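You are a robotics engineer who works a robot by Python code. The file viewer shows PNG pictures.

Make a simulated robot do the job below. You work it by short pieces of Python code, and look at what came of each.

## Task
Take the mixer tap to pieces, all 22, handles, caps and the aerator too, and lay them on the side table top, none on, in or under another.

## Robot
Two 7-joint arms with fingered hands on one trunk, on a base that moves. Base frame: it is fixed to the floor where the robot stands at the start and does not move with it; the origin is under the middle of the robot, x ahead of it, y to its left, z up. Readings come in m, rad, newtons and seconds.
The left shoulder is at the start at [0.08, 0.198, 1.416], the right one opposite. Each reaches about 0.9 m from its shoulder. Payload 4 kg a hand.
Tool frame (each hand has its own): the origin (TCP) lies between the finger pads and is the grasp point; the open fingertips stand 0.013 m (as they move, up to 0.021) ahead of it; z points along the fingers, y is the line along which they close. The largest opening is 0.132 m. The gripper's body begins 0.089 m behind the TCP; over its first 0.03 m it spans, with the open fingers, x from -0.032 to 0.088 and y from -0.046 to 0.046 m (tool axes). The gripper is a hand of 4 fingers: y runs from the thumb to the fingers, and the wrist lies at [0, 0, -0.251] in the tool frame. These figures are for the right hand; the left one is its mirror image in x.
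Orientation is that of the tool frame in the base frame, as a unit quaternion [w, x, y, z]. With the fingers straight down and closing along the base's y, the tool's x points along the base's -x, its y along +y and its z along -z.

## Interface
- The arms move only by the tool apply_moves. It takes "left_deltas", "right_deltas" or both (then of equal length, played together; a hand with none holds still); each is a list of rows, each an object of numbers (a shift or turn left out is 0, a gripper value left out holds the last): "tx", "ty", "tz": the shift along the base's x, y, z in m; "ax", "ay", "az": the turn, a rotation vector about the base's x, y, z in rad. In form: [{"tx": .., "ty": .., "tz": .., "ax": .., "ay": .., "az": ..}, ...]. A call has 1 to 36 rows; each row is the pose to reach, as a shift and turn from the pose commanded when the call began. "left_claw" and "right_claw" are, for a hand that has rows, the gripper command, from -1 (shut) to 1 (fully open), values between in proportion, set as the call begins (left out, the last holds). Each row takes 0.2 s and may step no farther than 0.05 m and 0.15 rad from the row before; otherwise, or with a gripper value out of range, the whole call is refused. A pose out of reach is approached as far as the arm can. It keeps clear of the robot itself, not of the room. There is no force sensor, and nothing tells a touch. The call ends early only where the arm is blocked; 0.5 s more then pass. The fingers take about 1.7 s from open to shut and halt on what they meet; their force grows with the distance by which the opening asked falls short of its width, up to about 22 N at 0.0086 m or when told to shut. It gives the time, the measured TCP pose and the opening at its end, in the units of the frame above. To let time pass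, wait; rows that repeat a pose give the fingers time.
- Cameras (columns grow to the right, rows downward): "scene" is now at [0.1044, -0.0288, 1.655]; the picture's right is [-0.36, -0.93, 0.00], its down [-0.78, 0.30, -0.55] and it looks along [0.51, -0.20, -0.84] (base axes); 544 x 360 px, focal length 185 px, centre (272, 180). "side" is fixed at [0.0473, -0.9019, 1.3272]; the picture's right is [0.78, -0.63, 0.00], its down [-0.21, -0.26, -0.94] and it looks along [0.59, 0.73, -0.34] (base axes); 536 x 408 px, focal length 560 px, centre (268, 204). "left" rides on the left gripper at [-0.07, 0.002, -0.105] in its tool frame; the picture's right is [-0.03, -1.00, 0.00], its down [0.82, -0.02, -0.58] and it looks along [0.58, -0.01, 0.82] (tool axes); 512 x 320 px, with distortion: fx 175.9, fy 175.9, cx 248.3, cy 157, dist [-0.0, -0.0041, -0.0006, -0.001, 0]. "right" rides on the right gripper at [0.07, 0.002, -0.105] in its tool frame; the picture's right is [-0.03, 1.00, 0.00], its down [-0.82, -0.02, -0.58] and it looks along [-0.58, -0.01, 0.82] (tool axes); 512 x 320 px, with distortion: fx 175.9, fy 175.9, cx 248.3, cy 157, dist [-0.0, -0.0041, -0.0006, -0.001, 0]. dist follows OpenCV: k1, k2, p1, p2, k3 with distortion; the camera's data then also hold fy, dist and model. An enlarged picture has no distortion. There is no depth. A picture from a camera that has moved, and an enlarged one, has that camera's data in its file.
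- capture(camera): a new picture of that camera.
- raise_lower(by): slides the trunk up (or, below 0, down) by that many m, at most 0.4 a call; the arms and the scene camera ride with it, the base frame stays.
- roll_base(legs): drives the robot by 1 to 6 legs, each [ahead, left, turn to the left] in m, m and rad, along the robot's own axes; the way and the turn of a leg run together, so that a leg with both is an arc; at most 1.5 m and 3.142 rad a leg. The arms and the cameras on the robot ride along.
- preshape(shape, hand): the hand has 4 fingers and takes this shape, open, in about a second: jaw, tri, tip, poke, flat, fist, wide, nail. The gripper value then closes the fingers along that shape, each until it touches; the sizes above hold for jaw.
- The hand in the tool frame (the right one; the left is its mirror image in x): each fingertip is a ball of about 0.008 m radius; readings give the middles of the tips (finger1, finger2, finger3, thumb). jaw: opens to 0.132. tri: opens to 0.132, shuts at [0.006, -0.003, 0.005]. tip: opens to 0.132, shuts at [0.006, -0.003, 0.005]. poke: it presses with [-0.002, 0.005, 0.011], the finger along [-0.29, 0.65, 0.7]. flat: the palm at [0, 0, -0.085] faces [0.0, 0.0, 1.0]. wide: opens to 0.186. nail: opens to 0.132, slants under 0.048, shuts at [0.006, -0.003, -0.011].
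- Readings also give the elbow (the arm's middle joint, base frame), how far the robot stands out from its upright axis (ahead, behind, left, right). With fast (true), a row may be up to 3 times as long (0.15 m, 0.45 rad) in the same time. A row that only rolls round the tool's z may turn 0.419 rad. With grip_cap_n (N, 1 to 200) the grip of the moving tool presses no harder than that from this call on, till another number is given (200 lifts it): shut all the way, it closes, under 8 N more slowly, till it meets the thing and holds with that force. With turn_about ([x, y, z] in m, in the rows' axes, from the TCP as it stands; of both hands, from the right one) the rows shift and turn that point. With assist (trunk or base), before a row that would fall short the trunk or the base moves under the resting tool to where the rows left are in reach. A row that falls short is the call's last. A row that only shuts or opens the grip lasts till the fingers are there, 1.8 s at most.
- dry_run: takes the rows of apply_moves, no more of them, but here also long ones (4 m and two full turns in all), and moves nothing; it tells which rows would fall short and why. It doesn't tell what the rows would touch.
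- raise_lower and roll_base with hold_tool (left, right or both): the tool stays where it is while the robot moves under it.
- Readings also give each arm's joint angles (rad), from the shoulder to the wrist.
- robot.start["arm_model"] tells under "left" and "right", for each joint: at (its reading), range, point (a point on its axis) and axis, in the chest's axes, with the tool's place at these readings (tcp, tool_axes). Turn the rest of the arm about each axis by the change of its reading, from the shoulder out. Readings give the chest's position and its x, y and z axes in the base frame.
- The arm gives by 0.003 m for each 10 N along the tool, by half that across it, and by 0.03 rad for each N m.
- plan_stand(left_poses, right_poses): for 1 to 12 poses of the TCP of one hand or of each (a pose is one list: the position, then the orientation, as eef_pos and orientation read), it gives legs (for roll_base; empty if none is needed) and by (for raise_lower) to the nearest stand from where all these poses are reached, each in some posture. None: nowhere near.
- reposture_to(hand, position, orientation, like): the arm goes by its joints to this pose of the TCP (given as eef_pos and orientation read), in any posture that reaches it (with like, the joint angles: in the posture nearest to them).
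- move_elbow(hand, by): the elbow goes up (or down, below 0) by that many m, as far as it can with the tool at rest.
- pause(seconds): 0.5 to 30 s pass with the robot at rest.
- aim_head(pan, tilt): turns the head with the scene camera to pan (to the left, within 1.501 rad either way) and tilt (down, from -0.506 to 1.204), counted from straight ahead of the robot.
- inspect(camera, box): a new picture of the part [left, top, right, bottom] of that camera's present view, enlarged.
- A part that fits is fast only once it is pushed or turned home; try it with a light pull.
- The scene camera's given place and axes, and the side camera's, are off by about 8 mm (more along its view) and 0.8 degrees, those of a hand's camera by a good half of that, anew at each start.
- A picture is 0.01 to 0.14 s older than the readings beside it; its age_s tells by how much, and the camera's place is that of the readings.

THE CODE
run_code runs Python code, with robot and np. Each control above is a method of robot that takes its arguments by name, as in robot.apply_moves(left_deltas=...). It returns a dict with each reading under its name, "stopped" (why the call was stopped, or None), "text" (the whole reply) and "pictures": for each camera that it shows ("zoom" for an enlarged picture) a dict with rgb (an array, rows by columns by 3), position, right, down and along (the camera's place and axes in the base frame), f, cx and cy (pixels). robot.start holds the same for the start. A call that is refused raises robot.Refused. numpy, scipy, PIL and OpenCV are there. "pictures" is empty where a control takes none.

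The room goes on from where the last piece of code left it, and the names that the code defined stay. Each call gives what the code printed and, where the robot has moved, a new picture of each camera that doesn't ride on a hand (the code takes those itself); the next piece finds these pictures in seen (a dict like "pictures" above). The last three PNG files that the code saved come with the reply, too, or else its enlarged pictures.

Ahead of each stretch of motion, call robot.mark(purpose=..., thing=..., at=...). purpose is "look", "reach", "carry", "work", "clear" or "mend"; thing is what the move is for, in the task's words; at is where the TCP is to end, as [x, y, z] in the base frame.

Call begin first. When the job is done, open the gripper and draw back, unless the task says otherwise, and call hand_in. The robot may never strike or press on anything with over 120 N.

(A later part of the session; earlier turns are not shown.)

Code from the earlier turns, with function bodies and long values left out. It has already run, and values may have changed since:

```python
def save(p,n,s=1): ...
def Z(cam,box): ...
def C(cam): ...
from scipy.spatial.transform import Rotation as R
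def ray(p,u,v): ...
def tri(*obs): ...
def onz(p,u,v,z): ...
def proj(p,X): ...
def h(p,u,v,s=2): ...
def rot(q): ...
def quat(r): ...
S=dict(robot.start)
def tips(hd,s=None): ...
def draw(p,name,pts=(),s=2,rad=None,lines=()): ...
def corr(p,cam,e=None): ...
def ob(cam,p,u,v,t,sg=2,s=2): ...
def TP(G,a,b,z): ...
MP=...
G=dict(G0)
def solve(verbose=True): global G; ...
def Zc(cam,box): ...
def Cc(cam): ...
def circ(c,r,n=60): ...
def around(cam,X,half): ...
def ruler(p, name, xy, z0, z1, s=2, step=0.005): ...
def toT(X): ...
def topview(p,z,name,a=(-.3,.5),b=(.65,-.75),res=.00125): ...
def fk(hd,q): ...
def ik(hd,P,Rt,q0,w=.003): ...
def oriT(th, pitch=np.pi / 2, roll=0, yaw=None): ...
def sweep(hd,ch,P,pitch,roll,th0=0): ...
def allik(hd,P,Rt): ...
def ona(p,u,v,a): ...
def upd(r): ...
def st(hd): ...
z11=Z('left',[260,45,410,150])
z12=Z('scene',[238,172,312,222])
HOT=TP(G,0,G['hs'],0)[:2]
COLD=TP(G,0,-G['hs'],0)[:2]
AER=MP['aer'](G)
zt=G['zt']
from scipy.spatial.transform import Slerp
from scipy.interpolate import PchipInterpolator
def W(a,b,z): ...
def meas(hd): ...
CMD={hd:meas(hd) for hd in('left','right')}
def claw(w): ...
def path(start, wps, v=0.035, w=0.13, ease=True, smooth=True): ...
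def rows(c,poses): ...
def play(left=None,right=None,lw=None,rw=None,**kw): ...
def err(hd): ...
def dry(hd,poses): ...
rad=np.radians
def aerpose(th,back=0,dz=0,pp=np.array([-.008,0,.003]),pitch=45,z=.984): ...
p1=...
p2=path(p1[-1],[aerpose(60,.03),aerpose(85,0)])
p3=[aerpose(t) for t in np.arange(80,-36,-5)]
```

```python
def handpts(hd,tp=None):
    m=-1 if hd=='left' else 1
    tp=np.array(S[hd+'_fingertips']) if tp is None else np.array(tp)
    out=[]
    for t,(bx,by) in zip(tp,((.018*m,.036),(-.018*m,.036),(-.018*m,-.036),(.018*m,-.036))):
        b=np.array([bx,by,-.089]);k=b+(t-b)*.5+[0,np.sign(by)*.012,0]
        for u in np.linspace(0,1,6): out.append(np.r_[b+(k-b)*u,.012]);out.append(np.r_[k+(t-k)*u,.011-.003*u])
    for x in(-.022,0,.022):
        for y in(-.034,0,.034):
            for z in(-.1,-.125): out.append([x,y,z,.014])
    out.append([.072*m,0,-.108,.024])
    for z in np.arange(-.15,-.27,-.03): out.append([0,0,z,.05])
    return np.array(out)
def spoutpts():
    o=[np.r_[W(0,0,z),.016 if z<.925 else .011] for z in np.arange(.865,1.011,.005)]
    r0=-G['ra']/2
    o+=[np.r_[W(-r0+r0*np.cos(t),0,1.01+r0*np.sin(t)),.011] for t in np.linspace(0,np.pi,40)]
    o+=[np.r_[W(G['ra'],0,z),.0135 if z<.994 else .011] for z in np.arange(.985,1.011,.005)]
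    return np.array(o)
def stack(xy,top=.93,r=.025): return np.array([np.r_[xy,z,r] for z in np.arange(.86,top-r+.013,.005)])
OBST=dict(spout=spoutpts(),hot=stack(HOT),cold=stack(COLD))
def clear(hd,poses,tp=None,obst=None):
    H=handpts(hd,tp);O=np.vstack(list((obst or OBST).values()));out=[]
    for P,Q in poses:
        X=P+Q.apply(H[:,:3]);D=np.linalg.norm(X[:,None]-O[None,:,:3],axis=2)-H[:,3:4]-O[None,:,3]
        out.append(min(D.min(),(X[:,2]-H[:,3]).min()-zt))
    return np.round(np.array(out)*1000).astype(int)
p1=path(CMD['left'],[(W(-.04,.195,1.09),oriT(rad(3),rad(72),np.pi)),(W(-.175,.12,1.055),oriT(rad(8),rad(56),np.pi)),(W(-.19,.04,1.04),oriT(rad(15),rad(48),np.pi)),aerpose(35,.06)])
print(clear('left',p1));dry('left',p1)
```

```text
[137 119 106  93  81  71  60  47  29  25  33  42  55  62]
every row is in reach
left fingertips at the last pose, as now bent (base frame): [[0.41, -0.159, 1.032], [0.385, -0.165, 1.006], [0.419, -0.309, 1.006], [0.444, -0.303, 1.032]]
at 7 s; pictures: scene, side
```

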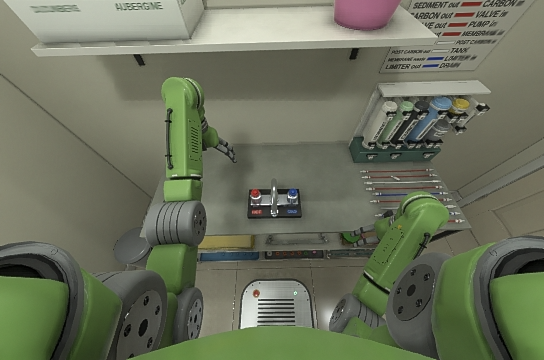

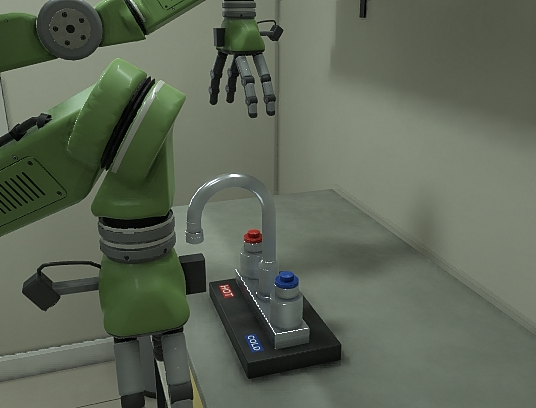

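```python
robot.mark(purpose='reach',thing='aerator',at=[float(a) for a in aerpose(85)[0]])
play(left=p1,lw=.05)
st('left');print(err('left'),S['left_fingertips'])
za=Zc('left',[130,50,390,212]);draw(za,'a.png',tips('left'),rad=.008,lines=[circ(AER,.0135),circ(AER+[0,0,.017],.0135)])
zb=around('side',AER+[0,0,.03],.14);draw(zb,'b.png',tips('left'),rad=.008,lines=[circ(AER,.0135),circ(AER+[0,0,.017],.0135)])
```

```text
MSG ["left joints allow a turn about the tool's z of: [2.269, -4.363]"]
left T [-0.163  -0.0288  1.0201] w 0.05 q [-1.2  -0.43  1.    1.33  1.26  2.58 -1.12] t 10.0
('err mm', array([-0.8143,  0.0125, -2.7909]), 'rad', array([ 0.0028,  0.0027, -0.0035])) [[-0.0184, 0.0328, 0.0051], [0.0185, 0.0336, 0.005], [0.0176, -0.0326, 0.0054], [-0.0177, -0.0331, 0.0046]]
at 10 s; pictures: scene, side, a.png, b.png
```

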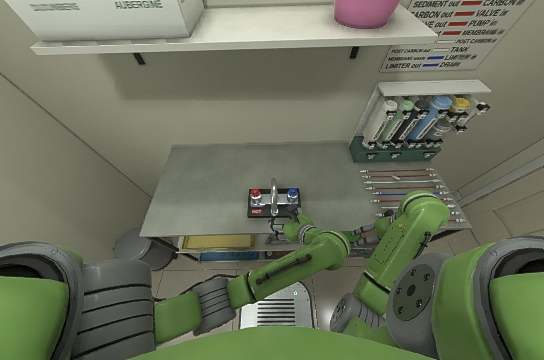

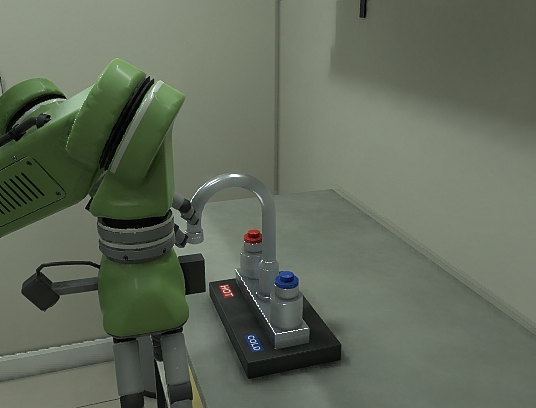

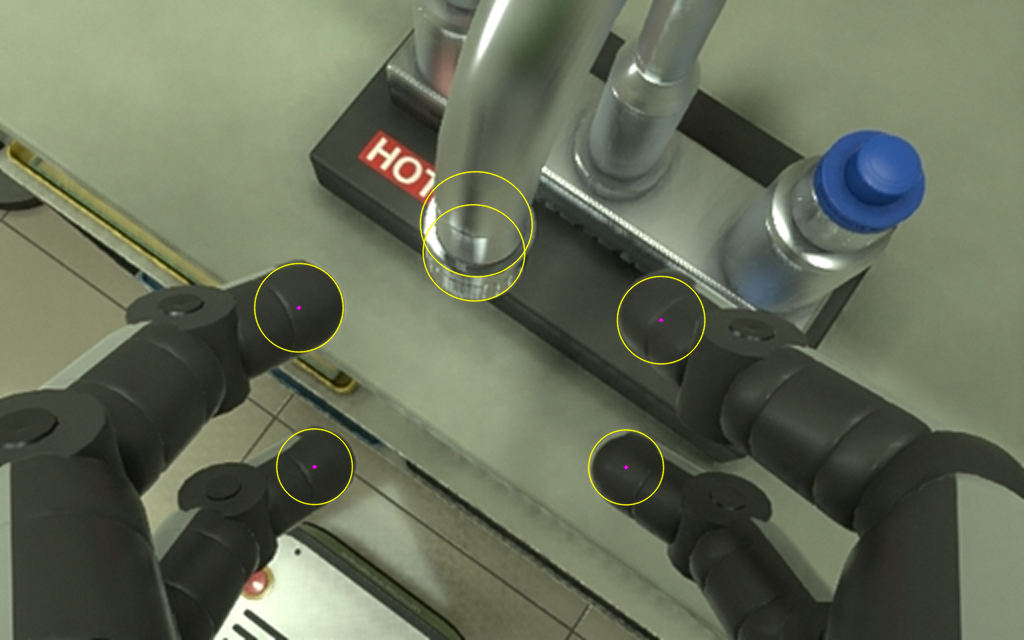

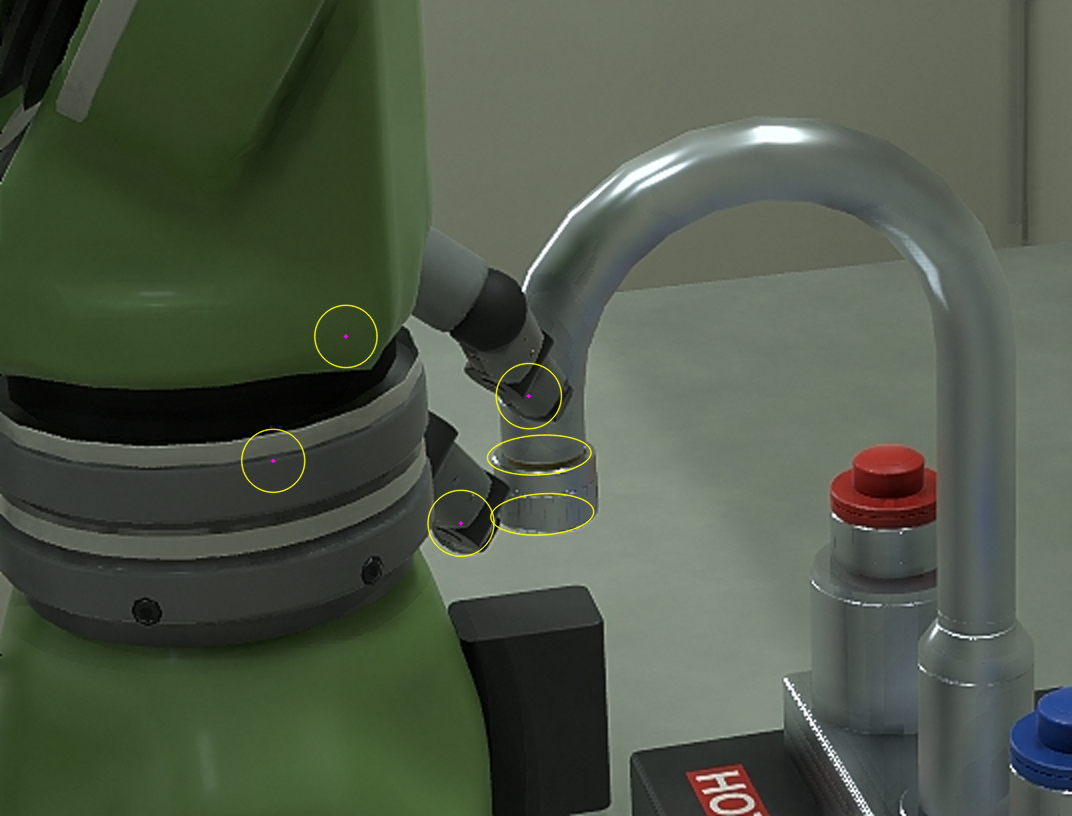

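```python
def rebase(*hs):
    for hd in hs: CMD[hd]=meas(hd)
rebase('left')
AER=AER+np.array([.0003,-.0001,0])
def aerpose(th,back=0,dz=0,pp=np.array([-.018,0,.005]),pitch=45,z=.985):
    Q=oriT(rad(th),rad(pitch),np.pi);return np.r_[AER[:2],z+dz]-Q.apply(pp+[0,0,back]),Q
p2=path(CMD['left'],[aerpose(60,.022),aerpose(85,0)])
print(clear('left',p2));dry('left',p2+[aerpose(t) for t in np.arange(80,-36,-5)])
play(left=p2,lw=.045)
st('left');print(err('left'),S['left_fingertips'])
def pinch(hd,pair=0):
    t=tips(hd);return (t[0]+t[3])/2 if pair==0 else (t[1]+t[2])/2
print(toT(pinch('left')),toT(AER))
za=Zc('left',[150,70,350,195]);draw(za,'a.png',tips('left'),rad=.008,lines=[circ(AER,.0135),circ(AER+[0,0,.017],.0135)])
```

```text
[26 21 19 16 13 12 11 11]
every row is in reach
left fingertips at the last pose, as now bent (base frame): [[0.488, -0.205, 0.987], [0.474, -0.184, 0.962], [0.419, -0.22, 0.962], [0.433, -0.241, 0.987]]
MSG ["left joints allow a turn about the tool's z of: [2.618, -3.491]"]
left T [-0.1222 -0.0168  0.9771] w 0.0448 q [-0.92  0.13  0.98  0.39  1.26  2.88 -0.61] t 12.2
('err mm', array([-0.1091, -0.5922,  1.2924]), 'rad', array([ 0.0005,  0.0016, -0.0014])) [[-0.0183, 0.0293, 0.0054], [0.0179, 0.0299, 0.0052], [0.0179, -0.0307, 0.0053], [-0.0173, -0.0307, 0.0049]]
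[-0.1201 -0.0007  0.986 ] [-0.1207  0.      0.9765]
at 12 s; pictures: scene, side, a.png
```

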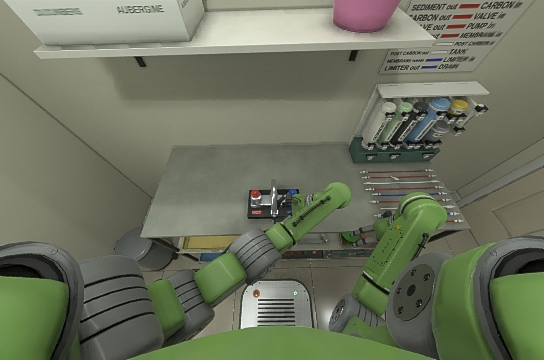

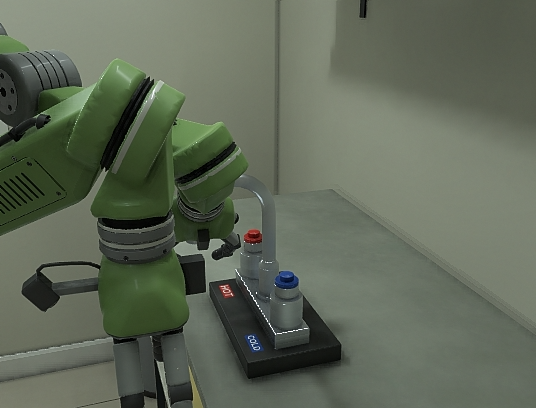

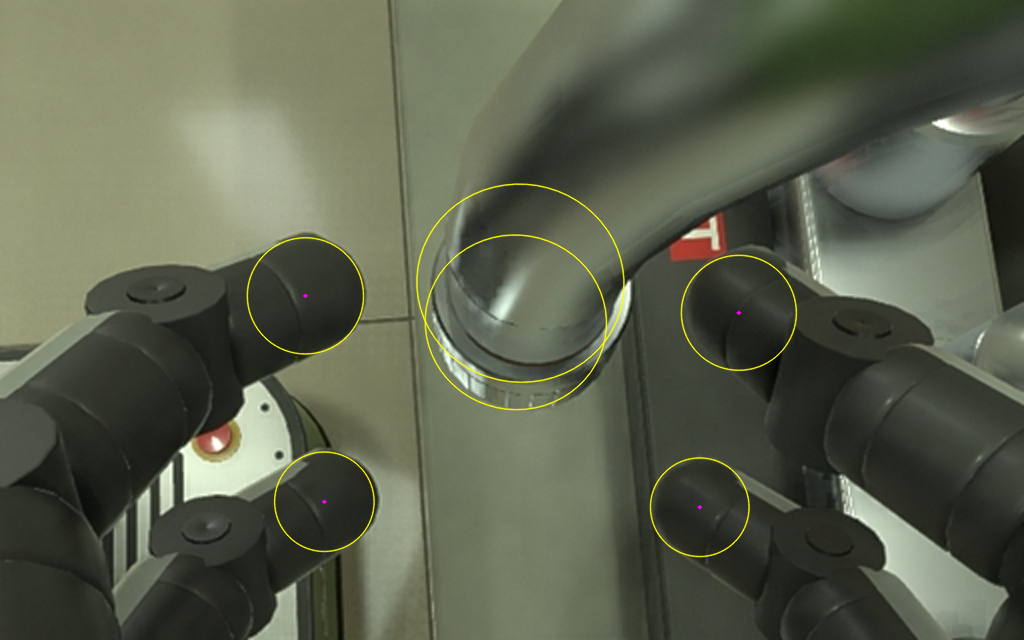

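```python
AER=W(-.1197,0,.9765)
robot.mark(purpose='work',thing='aerator',at=[float(a) for a in aerpose(-35)[0]])
play(left=[aerpose(85,0,-.0005)],lw=0)
st('left');print(err('left'),S['left_fingertips'])
print(toT(pinch('left')),toT(AER))
za=Zc('left',[150,70,350,195]);draw(za,'a.png',tips('left'),rad=.008,lines=[circ(AER,.0135),circ(AER+[0,0,.017],.0135)])
```

```text
MSG ["left joints allow a turn about the tool's z of: [2.618, -3.491]"]
left T [-0.1222 -0.0171  0.977 ] w 0.019 q [-0.92  0.13  0.98  0.4   1.26  2.88 -0.61] t 13.6
('err mm', array([-1.1102, -0.8915,  1.6924]), 'rad', array([ 0.0005,  0.0016, -0.0014])) [[-0.0182, 0.0194, 0.0052], [0.018, 0.0119, 0.0053], [0.0173, -0.0136, 0.005], [-0.0179, -0.0213, 0.0053]]
[-0.1198 -0.0008  0.986 ] [-0.1197  0.      0.9765]
at 14 s; pictures: scene, side, a.png
```

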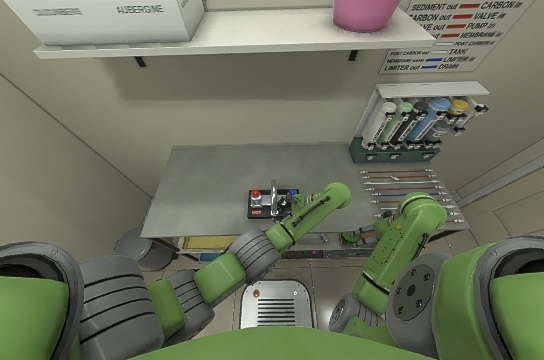

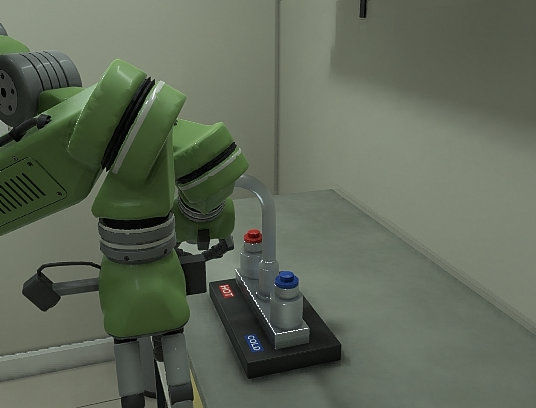

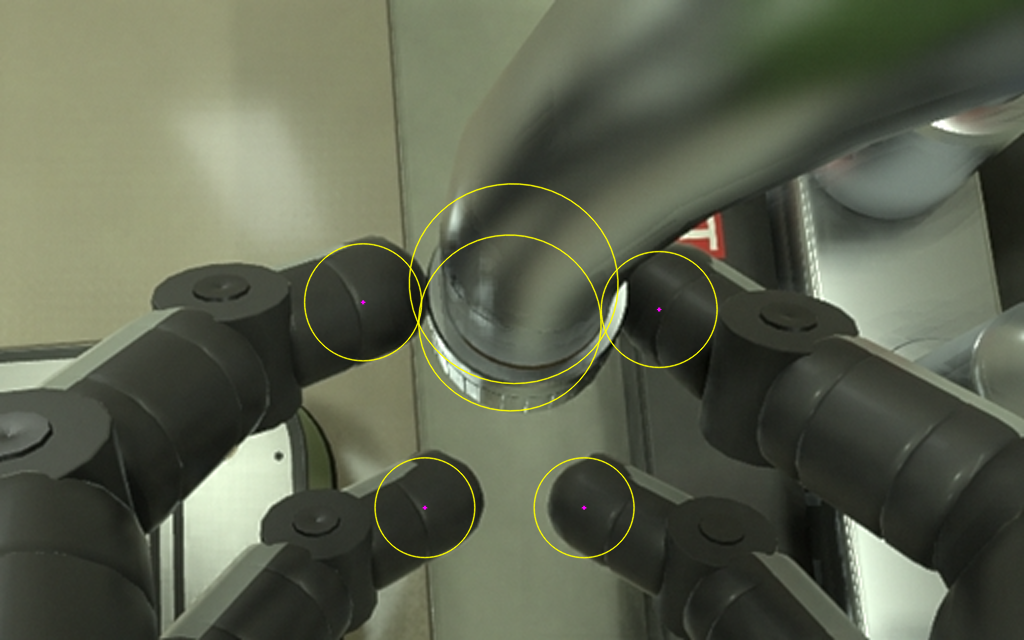

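```python
def play(left=None,right=None,lw=None,rw=None,**kw):
    ps={k:list(v) for k,v in(('left',left),('right',right)) if v};n=max(len(v) for v in ps.values())
    for k in ps: ps[k]+=[ps[k][-1]]*(n-len(ps[k]))
    m=int(np.ceil(n/np.ceil(n/36)))
    for i in range(0,n,m):
        a=dict(kw)
        for k in ps:
            a[k+'_deltas']=rows(CMD[k],ps[k][i:i+m]);wd=lw if k=='left' else rw
            if wd is not None and i==0: a[k+'_claw']=claw(wd)
        r=upd(robot.apply_moves(**a));bad=False
        extra=[l for l in r['text'].split('\n') if not any(l.startswith(x) for x in('t:','left_','right_','trunk travel','robot x','stands out','chest ','head pan','left joints allow','right joints allow'))]
        if extra: print('MSG',extra)
        for k in ps:
            CMD[k]=ps[k][min(i+m,n)-1];P,Q=meas(k);e=P-CMD[k][0];ea=(Q*CMD[k][1].inv()).magnitude()
            if np.linalg.norm(e)>.015 or ea>.15: bad=True;print('OFF',k,e,ea)
        if r.get('stopped') or bad or any('short' in l for l in extra): raise RuntimeError('move did not complete')
    return r
def ease(n):
    wt=np.ones(n)
    if n>2: wt[0]=.6;wt[-1]=.5
    return np.cumsum(wt)/wt.sum()
pA=[aerpose(85-120*u,0,-.0005-.0012*u) for u in ease(17)]
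play(left=pA)
st('left');print(err('left'),S['left_fingertips'])
print(toT(pinch('left')),toT(AER))
za=Zc('left',[190,90,310,165]);draw(za,'a.png',tips('left'),rad=.008,lines=[circ(AER,.0135),circ(AER+[0,0,.017],.0135)])
zb=around('side',AER+[0,0,.015],.06);draw(zb,'b.png',tips('left'),rad=.008,lines=[circ(AER,.0135),circ(AER+[0,0,.017],.0135)])
```

```text
STOPPED: stopped in row 16 (right hand): the arm was blocked (arm near the robot's body); the commanded pose is now the measured one
MSG ["stopped in row 16 (right hand): the arm was blocked (arm near the robot's body); the commanded pose is now the measured one"]
OFF left [-0.0034 -0.0036  0.006 ] 0.24432187197682825
Traceback (most recent call last):
  File "code24", line 24, in <module>
    play(left=pA)
    ~~~~^^^^^^^^^
  File "code24", line 17, in play
    if r.get('stopped') or bad or any('short' in l for l in extra): raise RuntimeError('move did not complete')
                                                                    ^^^^^^^^^^^^^^^^^^^^^^^^^^^^^^^^^^^^^^^^^^^
RuntimeError: move did not complete
at 17 s; pictures: scene, side
```

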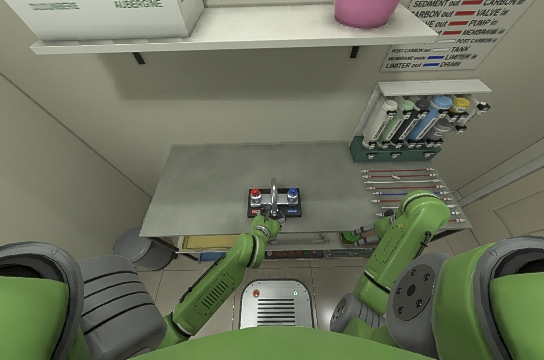

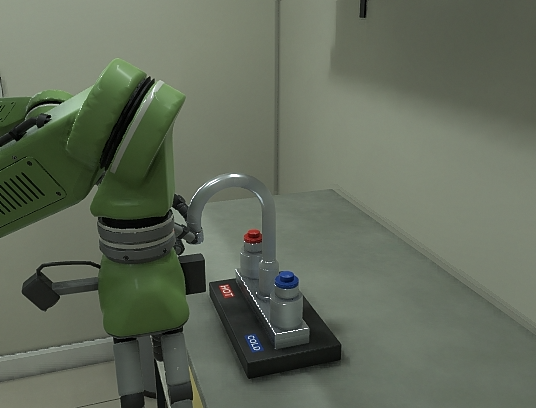

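```python
print(S['text'])
rebase('left','right')
def azim(hd):
    z=meas(hd)[1].apply([0,0,1]);return np.degrees(np.arctan2(z[1],z[0])-G['yaw']),np.degrees(np.arcsin(-z[2]))
print(azim('left'),toT(pinch('left')),toT(AER),toT(S['left_elbow']),toT(S['right_elbow']))
za=Zc('left',[190,90,310,165]);draw(za,'a.png',tips('left'),rad=.008,lines=[circ(AER,.0135),circ(AER+[0,0,.017],.0135)])
zb=around('side',AER+[0,0,.015],.06);draw(zb,'b.png',tips('left'),rad=.008,lines=[circ(AER,.0135),circ(AER+[0,0,.017],.0135)])
```

```text
t: 17.3
left_eef_pos: [0.449, -0.214, 0.9801]
left_orientation: [0.357, 0.334, 0.861, -0.139]
left_gripper_width: 0.0132
left_shape: tip
left_fingertips: [[-0.0175, 0.0193, 0.0053], [0.0182, 0.0042, 0.0045], [0.018, -0.0053, 0.0045], [-0.0176, -0.0153, 0.0042]]
left_joint angles: [-0.766, -1.08, 1.025, 1.728, 2.492, 1.121, -1.375]
left_elbow: [0.1918, 0.1834, 1.1636]
right_eef_pos: [0.2276, -0.517, 0.9874]
right_orientation: [-0.001, 0.187, 0.982, 0.001]
right_gripper_width: 0.1318
right_shape: jaw
right_fingertips: [[0.0181, 0.0743, 0.005], [-0.0184, 0.0735, 0.0047], [-0.0178, -0.0737, 0.006], [0.0176, -0.0735, 0.0056]]
right_joint angles: [0.661, -0.726, 1.026, 1.731, 1.944, 2.756, -0.288]
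right_elbow: [0.0773, -0.2681, 1.133]
left joints allow a turn about the tool's z of: [1.571, -4.538]
trunk travel left (down, up): [-0.822, 0.018]
robot x, y, heading: [0.0963, -0.0783, -0.374]
stands out: [0.415, 0.275, 0.383, 0.442]
chest position: [0.0936, -0.0807, 1.4116]
chest axes: [[0.9302, -0.367, -0.0007], [0.367, 0.9302, 0.0006], [0.0004, -0.0008, 1.0]]
head pan, tilt: [0.0, 1.0]
stopped in row 16 (right hand): the arm was blocked (arm near the robot's body); the commanded pose is now the measured one
(np.float64(-21.052082311873946), np.float64(44.9392254279277)) [-0.1194  0.0009  0.9892] [-0.1197  0.      0.9765] [-0.5194  0.2807  1.1636] [-0.4611 -0.1814  1.133 ]
at 17 s; pictures: a.png, b.png
```

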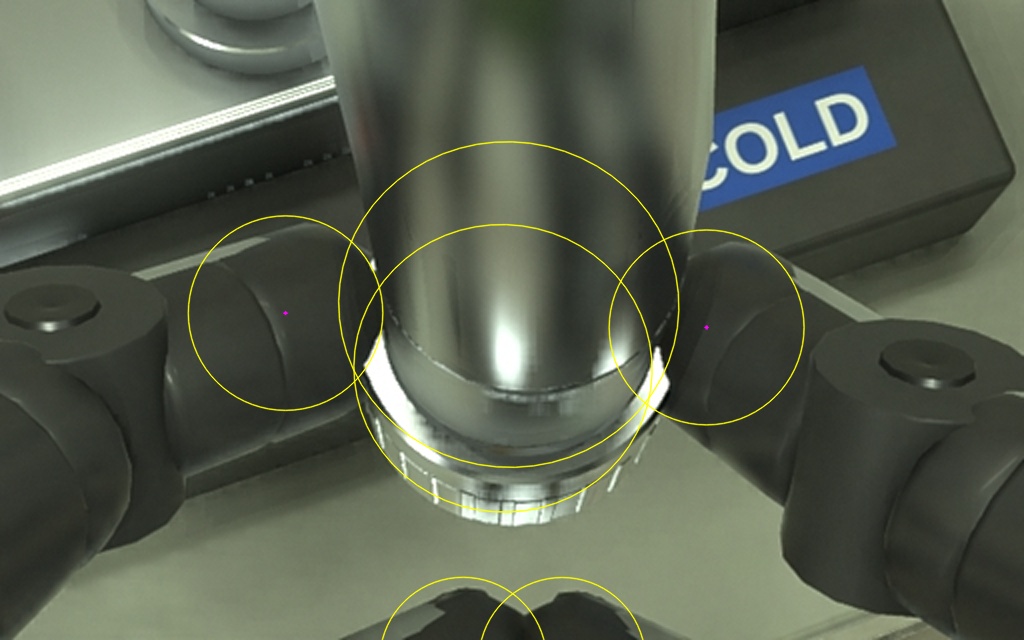

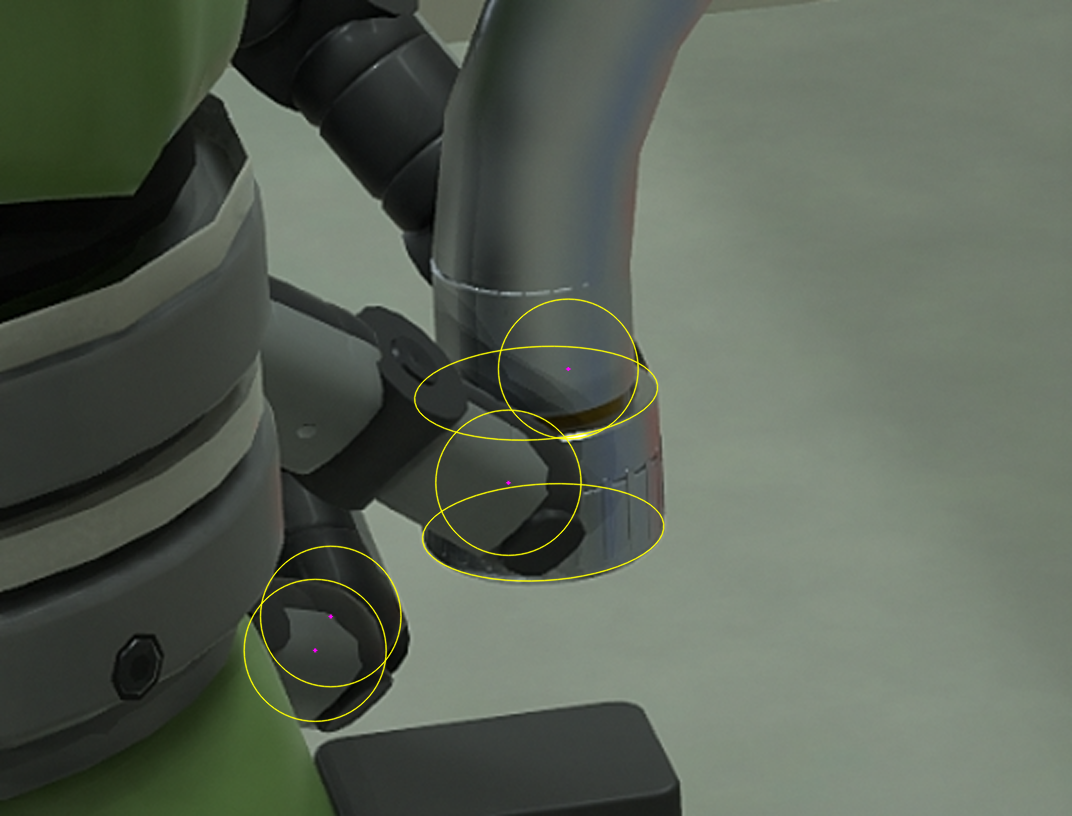

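```python
def hold(hd): return [CMD[hd]]
def cam_az(hd):
    x=meas(hd)[1].apply([1 if hd=='right' else -1,0,0]);return np.degrees(np.arctan2(x[1],x[0])-G['yaw'])
def down(hd,az):
    # fingers down, hand camera toward table azimuth az (deg)
    return oriT(rad(az),np.pi/2,np.pi if hd=='left' else 0)
print(cam_az('right'))
pR=path(CMD['right'],[(W(0.0,-.37,.97),down('right',200))])
pB=path(CMD['left'],[aerpose(t,0,-.0015) for t in range(-10,86,5)],smooth=False,w=.14)
dry('right',pR);print(len(pR),len(pB))
play(left=hold('left'),lw=.042)
play(left=pB,right=pR)
st('left');st('right');print(err('left'),err('right'),S['left_fingertips'])
print(toT(pinch('left')),toT(AER))
za=Zc('left',[150,70,350,195]);draw(za,'a.png',tips('left'),rad=.008,lines=[circ(AER,.0135),circ(AER+[0,0,.017],.0135)])
```

```text
179.8608475389893
every row is in reach
right fingertips at the last pose, as now bent (base frame): [[0.421, -0.538, 0.965], [0.457, -0.539, 0.965], [0.454, -0.687, 0.965], [0.418, -0.686, 0.965]]
8 15
left T [-0.1201 -0.0169  0.9719] w 0.0423 q [-0.92  0.14  0.98  0.36  1.35  2.79 -0.5 ] t 22.8
right T [ 0.0002 -0.3696  0.9696] w 0.1318 q [ 0.37  0.09  0.72  1.06  2.25  2.37 -0.04] t 22.8
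('err mm', array([ 1.0639, -0.683 , -2.4076]), 'rad', array([ 0.    , -0.0005,  0.0037])) ('err mm', array([ 0.2028,  0.3672, -0.4   ]), 'rad', array([-0.0041, -0.0059,  0.0029])) [[-0.0177, 0.0289, 0.0048], [0.0188, 0.0287, 0.0046], [0.0179, -0.0291, 0.0056], [-0.0178, -0.0287, 0.0056]]
[-0.1188 -0.0007  0.9808] [-0.1197  0.      0.9765]
at 23 s; pictures: scene, side, a.png
```

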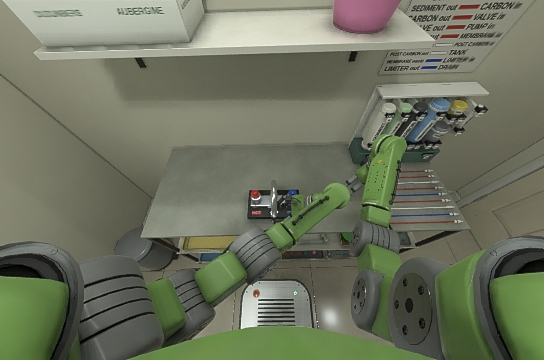

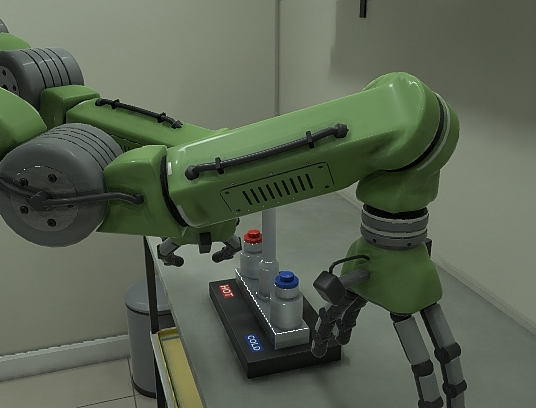

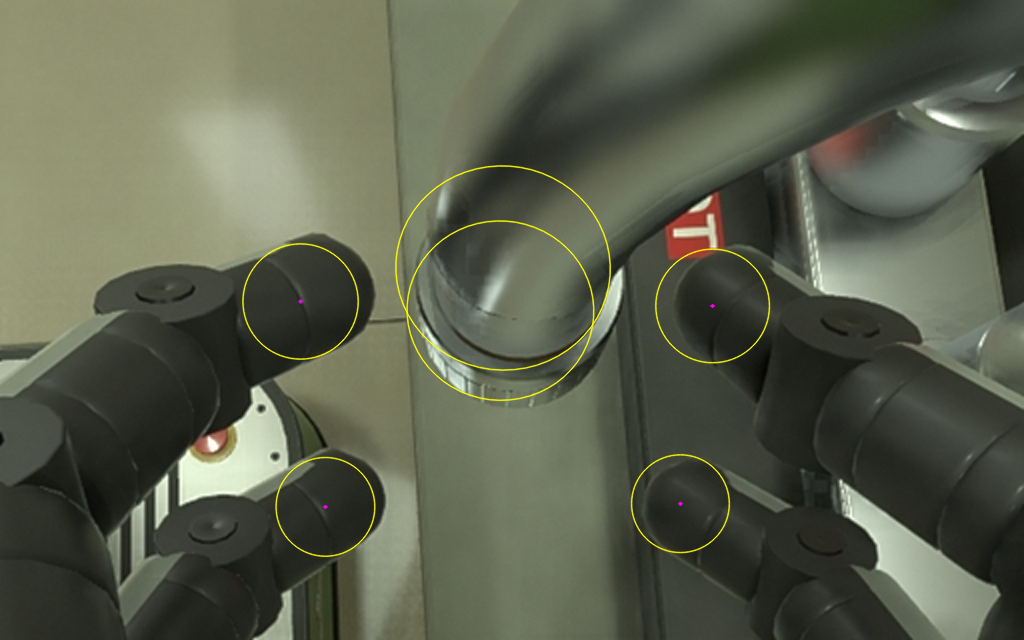

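```python
rebase('left','right')
play(left=[aerpose(85,0,-.001)],lw=0,grip_cap_n=10)
print(S['left_fingertips'],toT(pinch('left')))
pA=[aerpose(85-115*u,0,-.001-.0025*u) for u in ease(16)]
play(left=pA)
st('left');print(err('left'),S['left_fingertips'])
print(toT(pinch('left')),toT(AER))
za=Zc('left',[190,90,310,165]);draw(za,'a.png',tips('left'),rad=.008,lines=[circ(AER,.0135),circ(AER+[0,0,.017],.0135)])
zb=around('side',AER+[0,0,.015],.06);draw(zb,'b.png',tips('left'),rad=.008,lines=[circ(AER,.0135),circ(AER+[0,0,.017],.0135)])
```

```text
[[-0.0174, 0.0206, 0.0048], [0.0183, 0.0215, 0.0054], [0.0173, -0.0211, 0.0043], [-0.0177, -0.0217, 0.0043]] [-0.1195 -0.0006  0.984 ]
left T [-0.1344  0.0092  0.9735] w 0.0144 q [-0.6  -1.09  1.    1.75  2.8   1.02 -1.75] t 27.3
('err mm', array([-0.5818,  1.0573,  1.1924]), 'rad', array([0.0043, 0.    , 0.0013])) [[-0.0175, 0.0163, 0.0054], [0.0177, 0.0036, 0.0043], [0.0178, -0.0057, 0.0037], [-0.0197, -0.0195, 0.0049]]
[-0.1206 -0.0006  0.9829] [-0.1197  0.      0.9765]
at 27 s; pictures: scene, side, a.png, b.png
```

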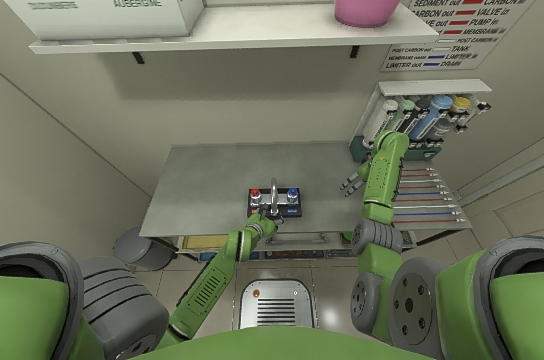

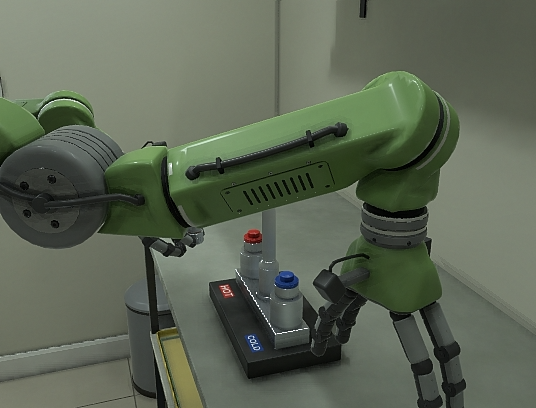

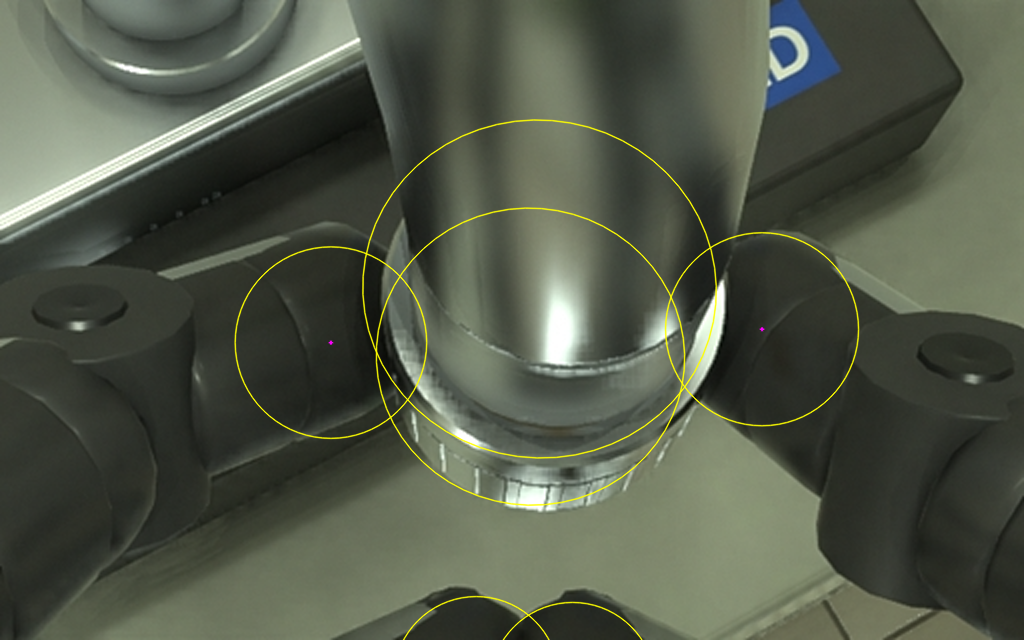

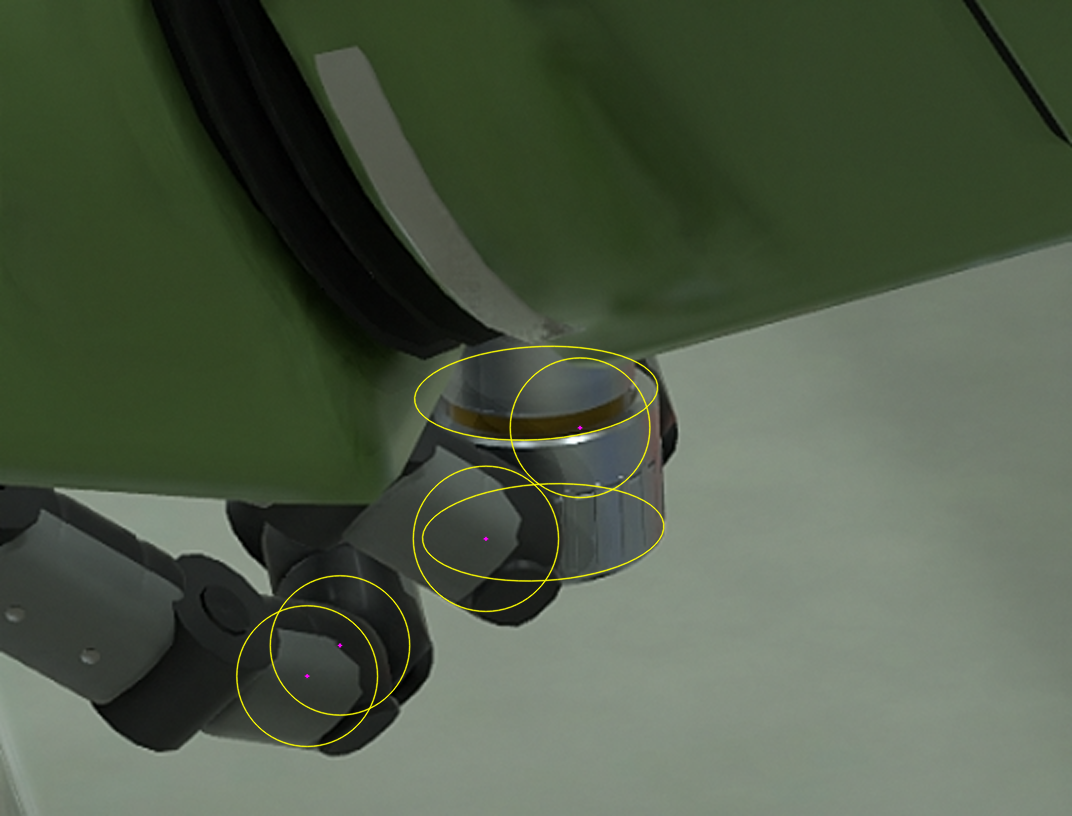

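```python
def shift(hd,dz=0,da=0,db=0):
    P,Q=CMD[hd];return (P+W(da,db,dz)-W(0,0,0),Q)
play(left=[shift('left',-.003)])
print(err('left'),S['left_fingertips'],toT(pinch('left')))
zb=around('side',AER+[0,0,.015],.06);draw(zb,'b.png',tips('left'),rad=.008,lines=[circ(AER,.0135),circ(AER+[0,0,.017],.0135)])
```

```text
('err mm', array([0.9171, 0.249 , 2.9924]), 'rad', array([ 0.0014, -0.0035, -0.0012])) [[-0.0175, 0.0163, 0.0054], [0.0177, 0.0036, 0.0043], [0.0178, -0.0057, 0.0037], [-0.0197, -0.0195, 0.0049]] [-0.1192 -0.0014  0.9818]
at 28 s; pictures: scene, side, b.png
```

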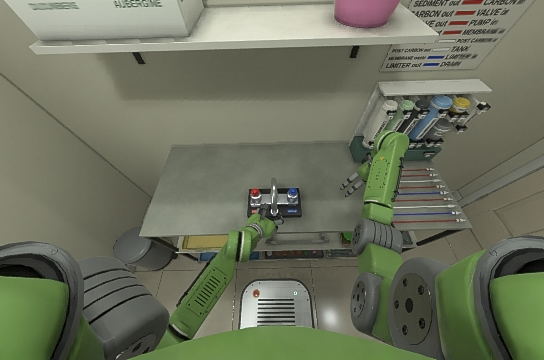

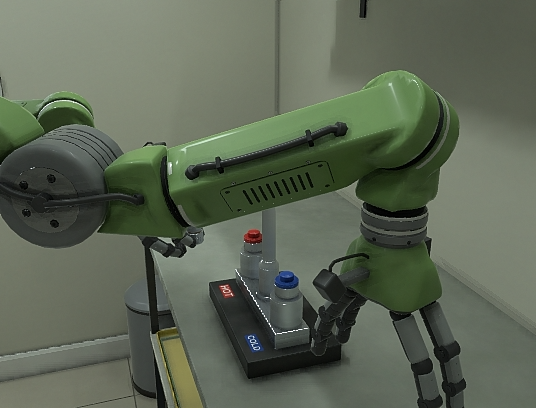

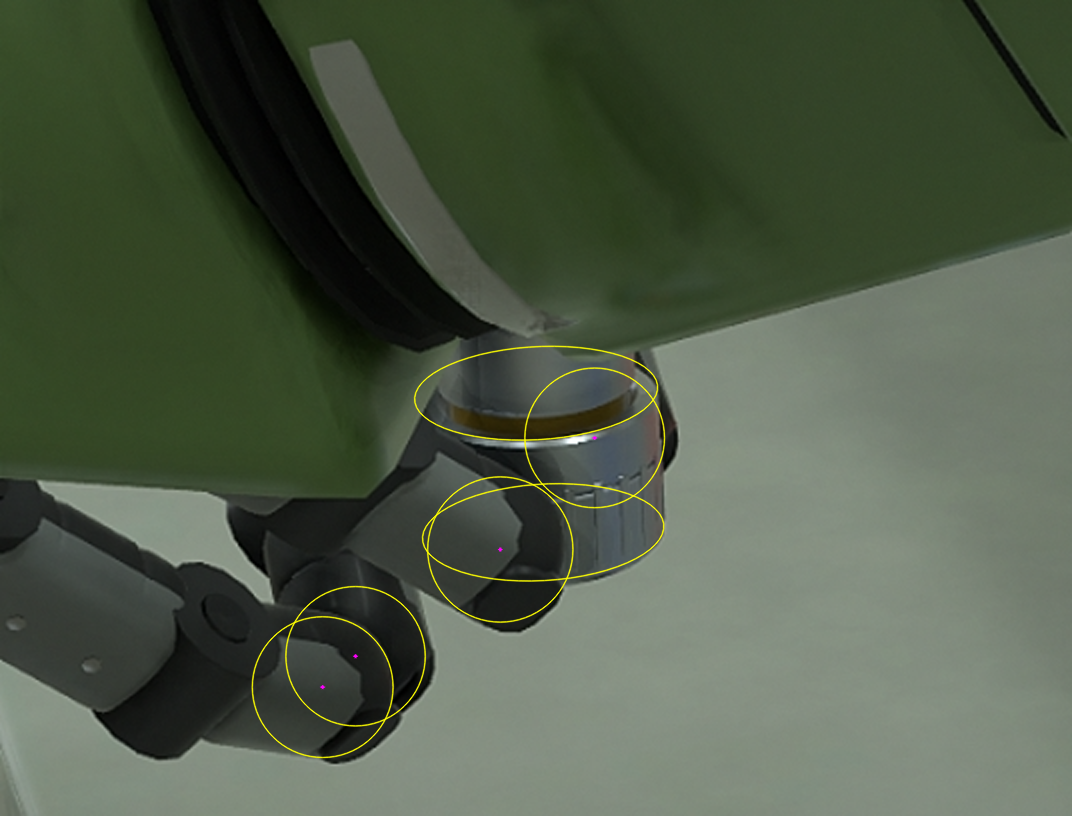

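```python
def aer_stroke(z0):
    play(left=[shift('left',.003)],lw=.042)
    play(left=path(CMD['left'],[aerpose(t,0,z0) for t in range(-25,86,5)],smooth=False,w=.14))
    print(err('left'))
    play(left=hold('left')*2,lw=0,grip_cap_n=10)
    print(S['left_fingertips'],toT(pinch('left')))
    play(left=[aerpose(85-115*u,0,z0-.0015*u-.003*u**6) for u in ease(16)])
    st('left');print(err('left'),S['left_fingertips'],toT(pinch('left')))
    za=Zc('left',[190,90,310,165]);draw(za,'a.png',tips('left'),rad=.008,lines=[circ(AER,.0135),circ(AER+[0,0,.017],.0135)])
    zb=around('side',AER+[0,0,.015],.06);draw(zb,'b.png',tips('left'),rad=.008,lines=[circ(AER,.0135),circ(AER+[0,0,.017],.0135)])
aer_stroke(-.001)
```

```text
('err mm', array([-0.8367,  1.1494,  0.4924]), 'rad', array([-0.0005,  0.0053,  0.0017]))
[[-0.0176, 0.0197, 0.0047], [0.0182, 0.0067, 0.0067], [0.0177, -0.0079, 0.0058], [-0.0188, -0.0221, 0.0055]] [-0.1191  0.0009  0.9845]
left T [-0.1322  0.0088  0.9733] w 0.0152 q [-0.59 -1.15  1.07  1.75  2.8   1.03 -1.76] t 37.7
('err mm', array([1.6253, 0.6343, 2.9924]), 'rad', array([-0.0026, -0.0016, -0.0009])) [[-0.018, 0.0178, 0.0049], [0.0179, 0.0043, 0.0037], [0.0183, -0.0066, 0.0038], [-0.0192, -0.019, 0.0048]] [-0.1181 -0.      0.9831]
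at 38 s; pictures: scene, side, a.png, b.png
```

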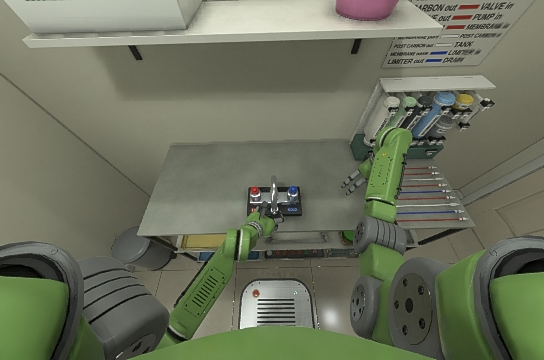

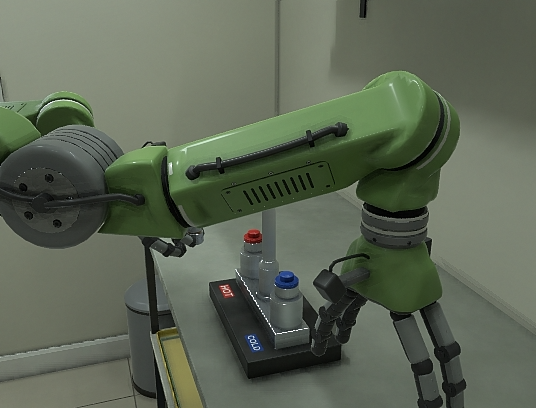

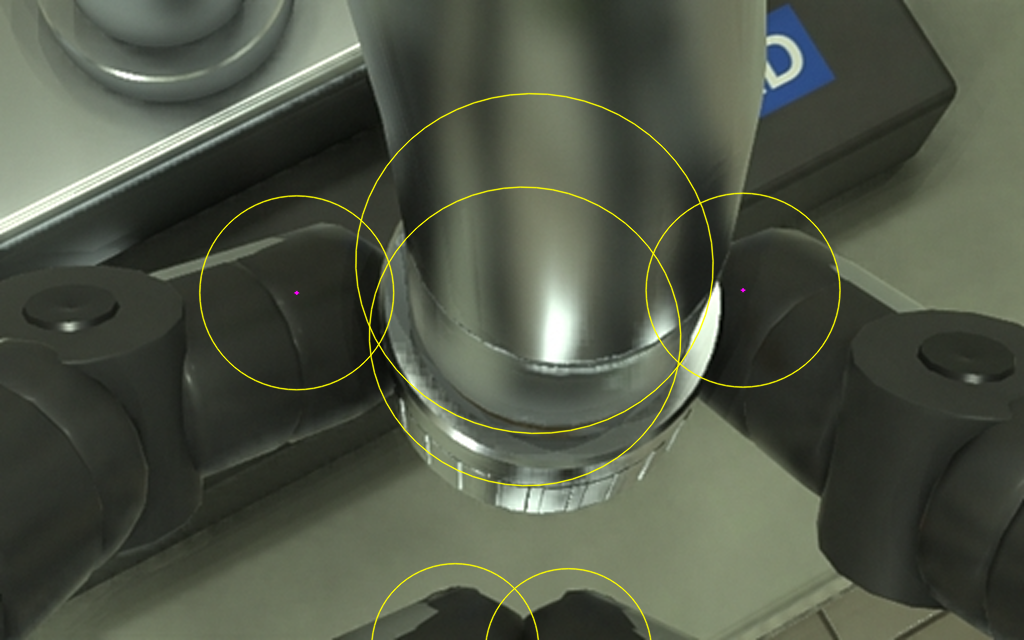

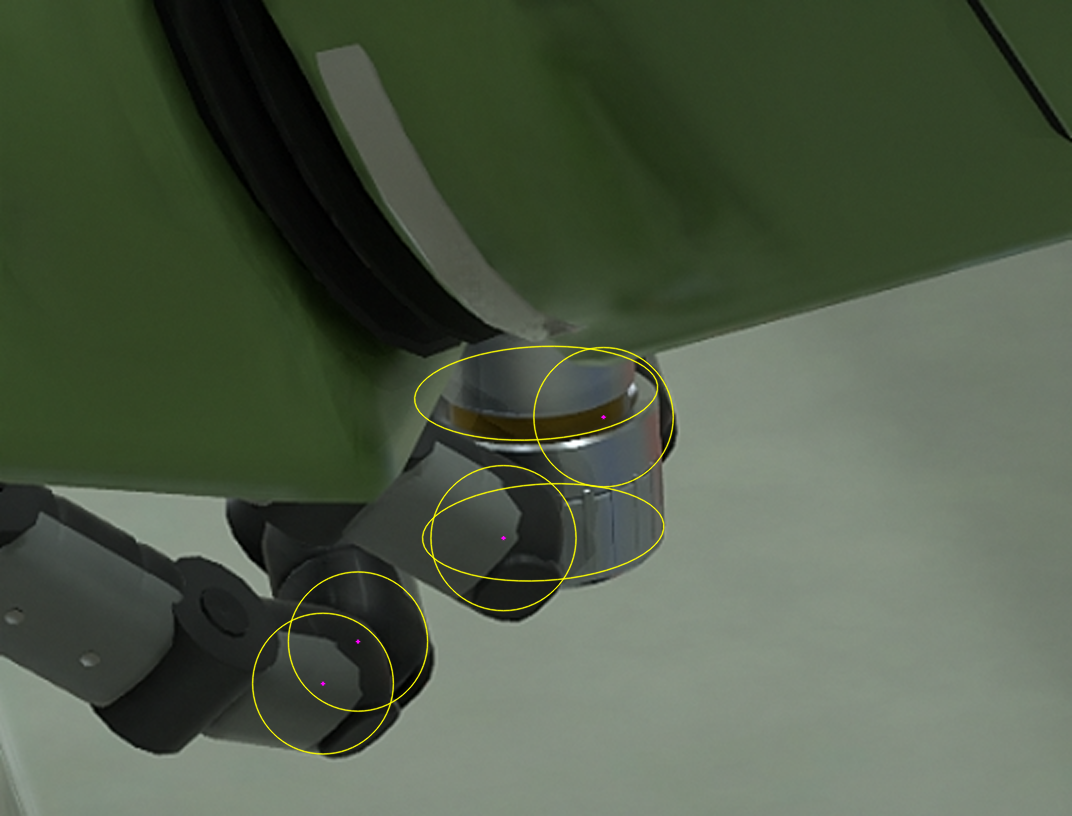

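```python
print(S['chest position'],S['trunk travel left (down, up)'])
aer_stroke(-.0015)
print(S['chest position'])
```

```text
[0.093, -0.0811, 1.3944] [-0.82, 0.02]
('err mm', array([0.2733, 0.5107, 1.0924]), 'rad', array([ 0.001 , -0.0021,  0.0033]))
[[-0.018, 0.0198, 0.0059], [0.0172, 0.0107, 0.0061], [0.0177, -0.0123, 0.0052], [-0.019, -0.0211, 0.006]] [-0.1185  0.0014  0.984 ]
left T [-0.1345  0.0075  0.9728] w 0.0149 q [-0.6  -1.18  1.12  1.73  2.79  1.02 -1.74] t 47.5
('err mm', array([-0.6855, -0.5947,  2.9924]), 'rad', array([ 0.0004, -0.0021,  0.003 ])) [[-0.0178, 0.0176, 0.0039], [0.018, 0.0051, 0.0039], [0.0182, -0.0051, 0.0035], [-0.019, -0.0191, 0.0053]] [-0.1208 -0.0012  0.9826]
[0.0946, -0.0811, 1.3928]
at 47 s; pictures: scene, side, a.png, b.png
```

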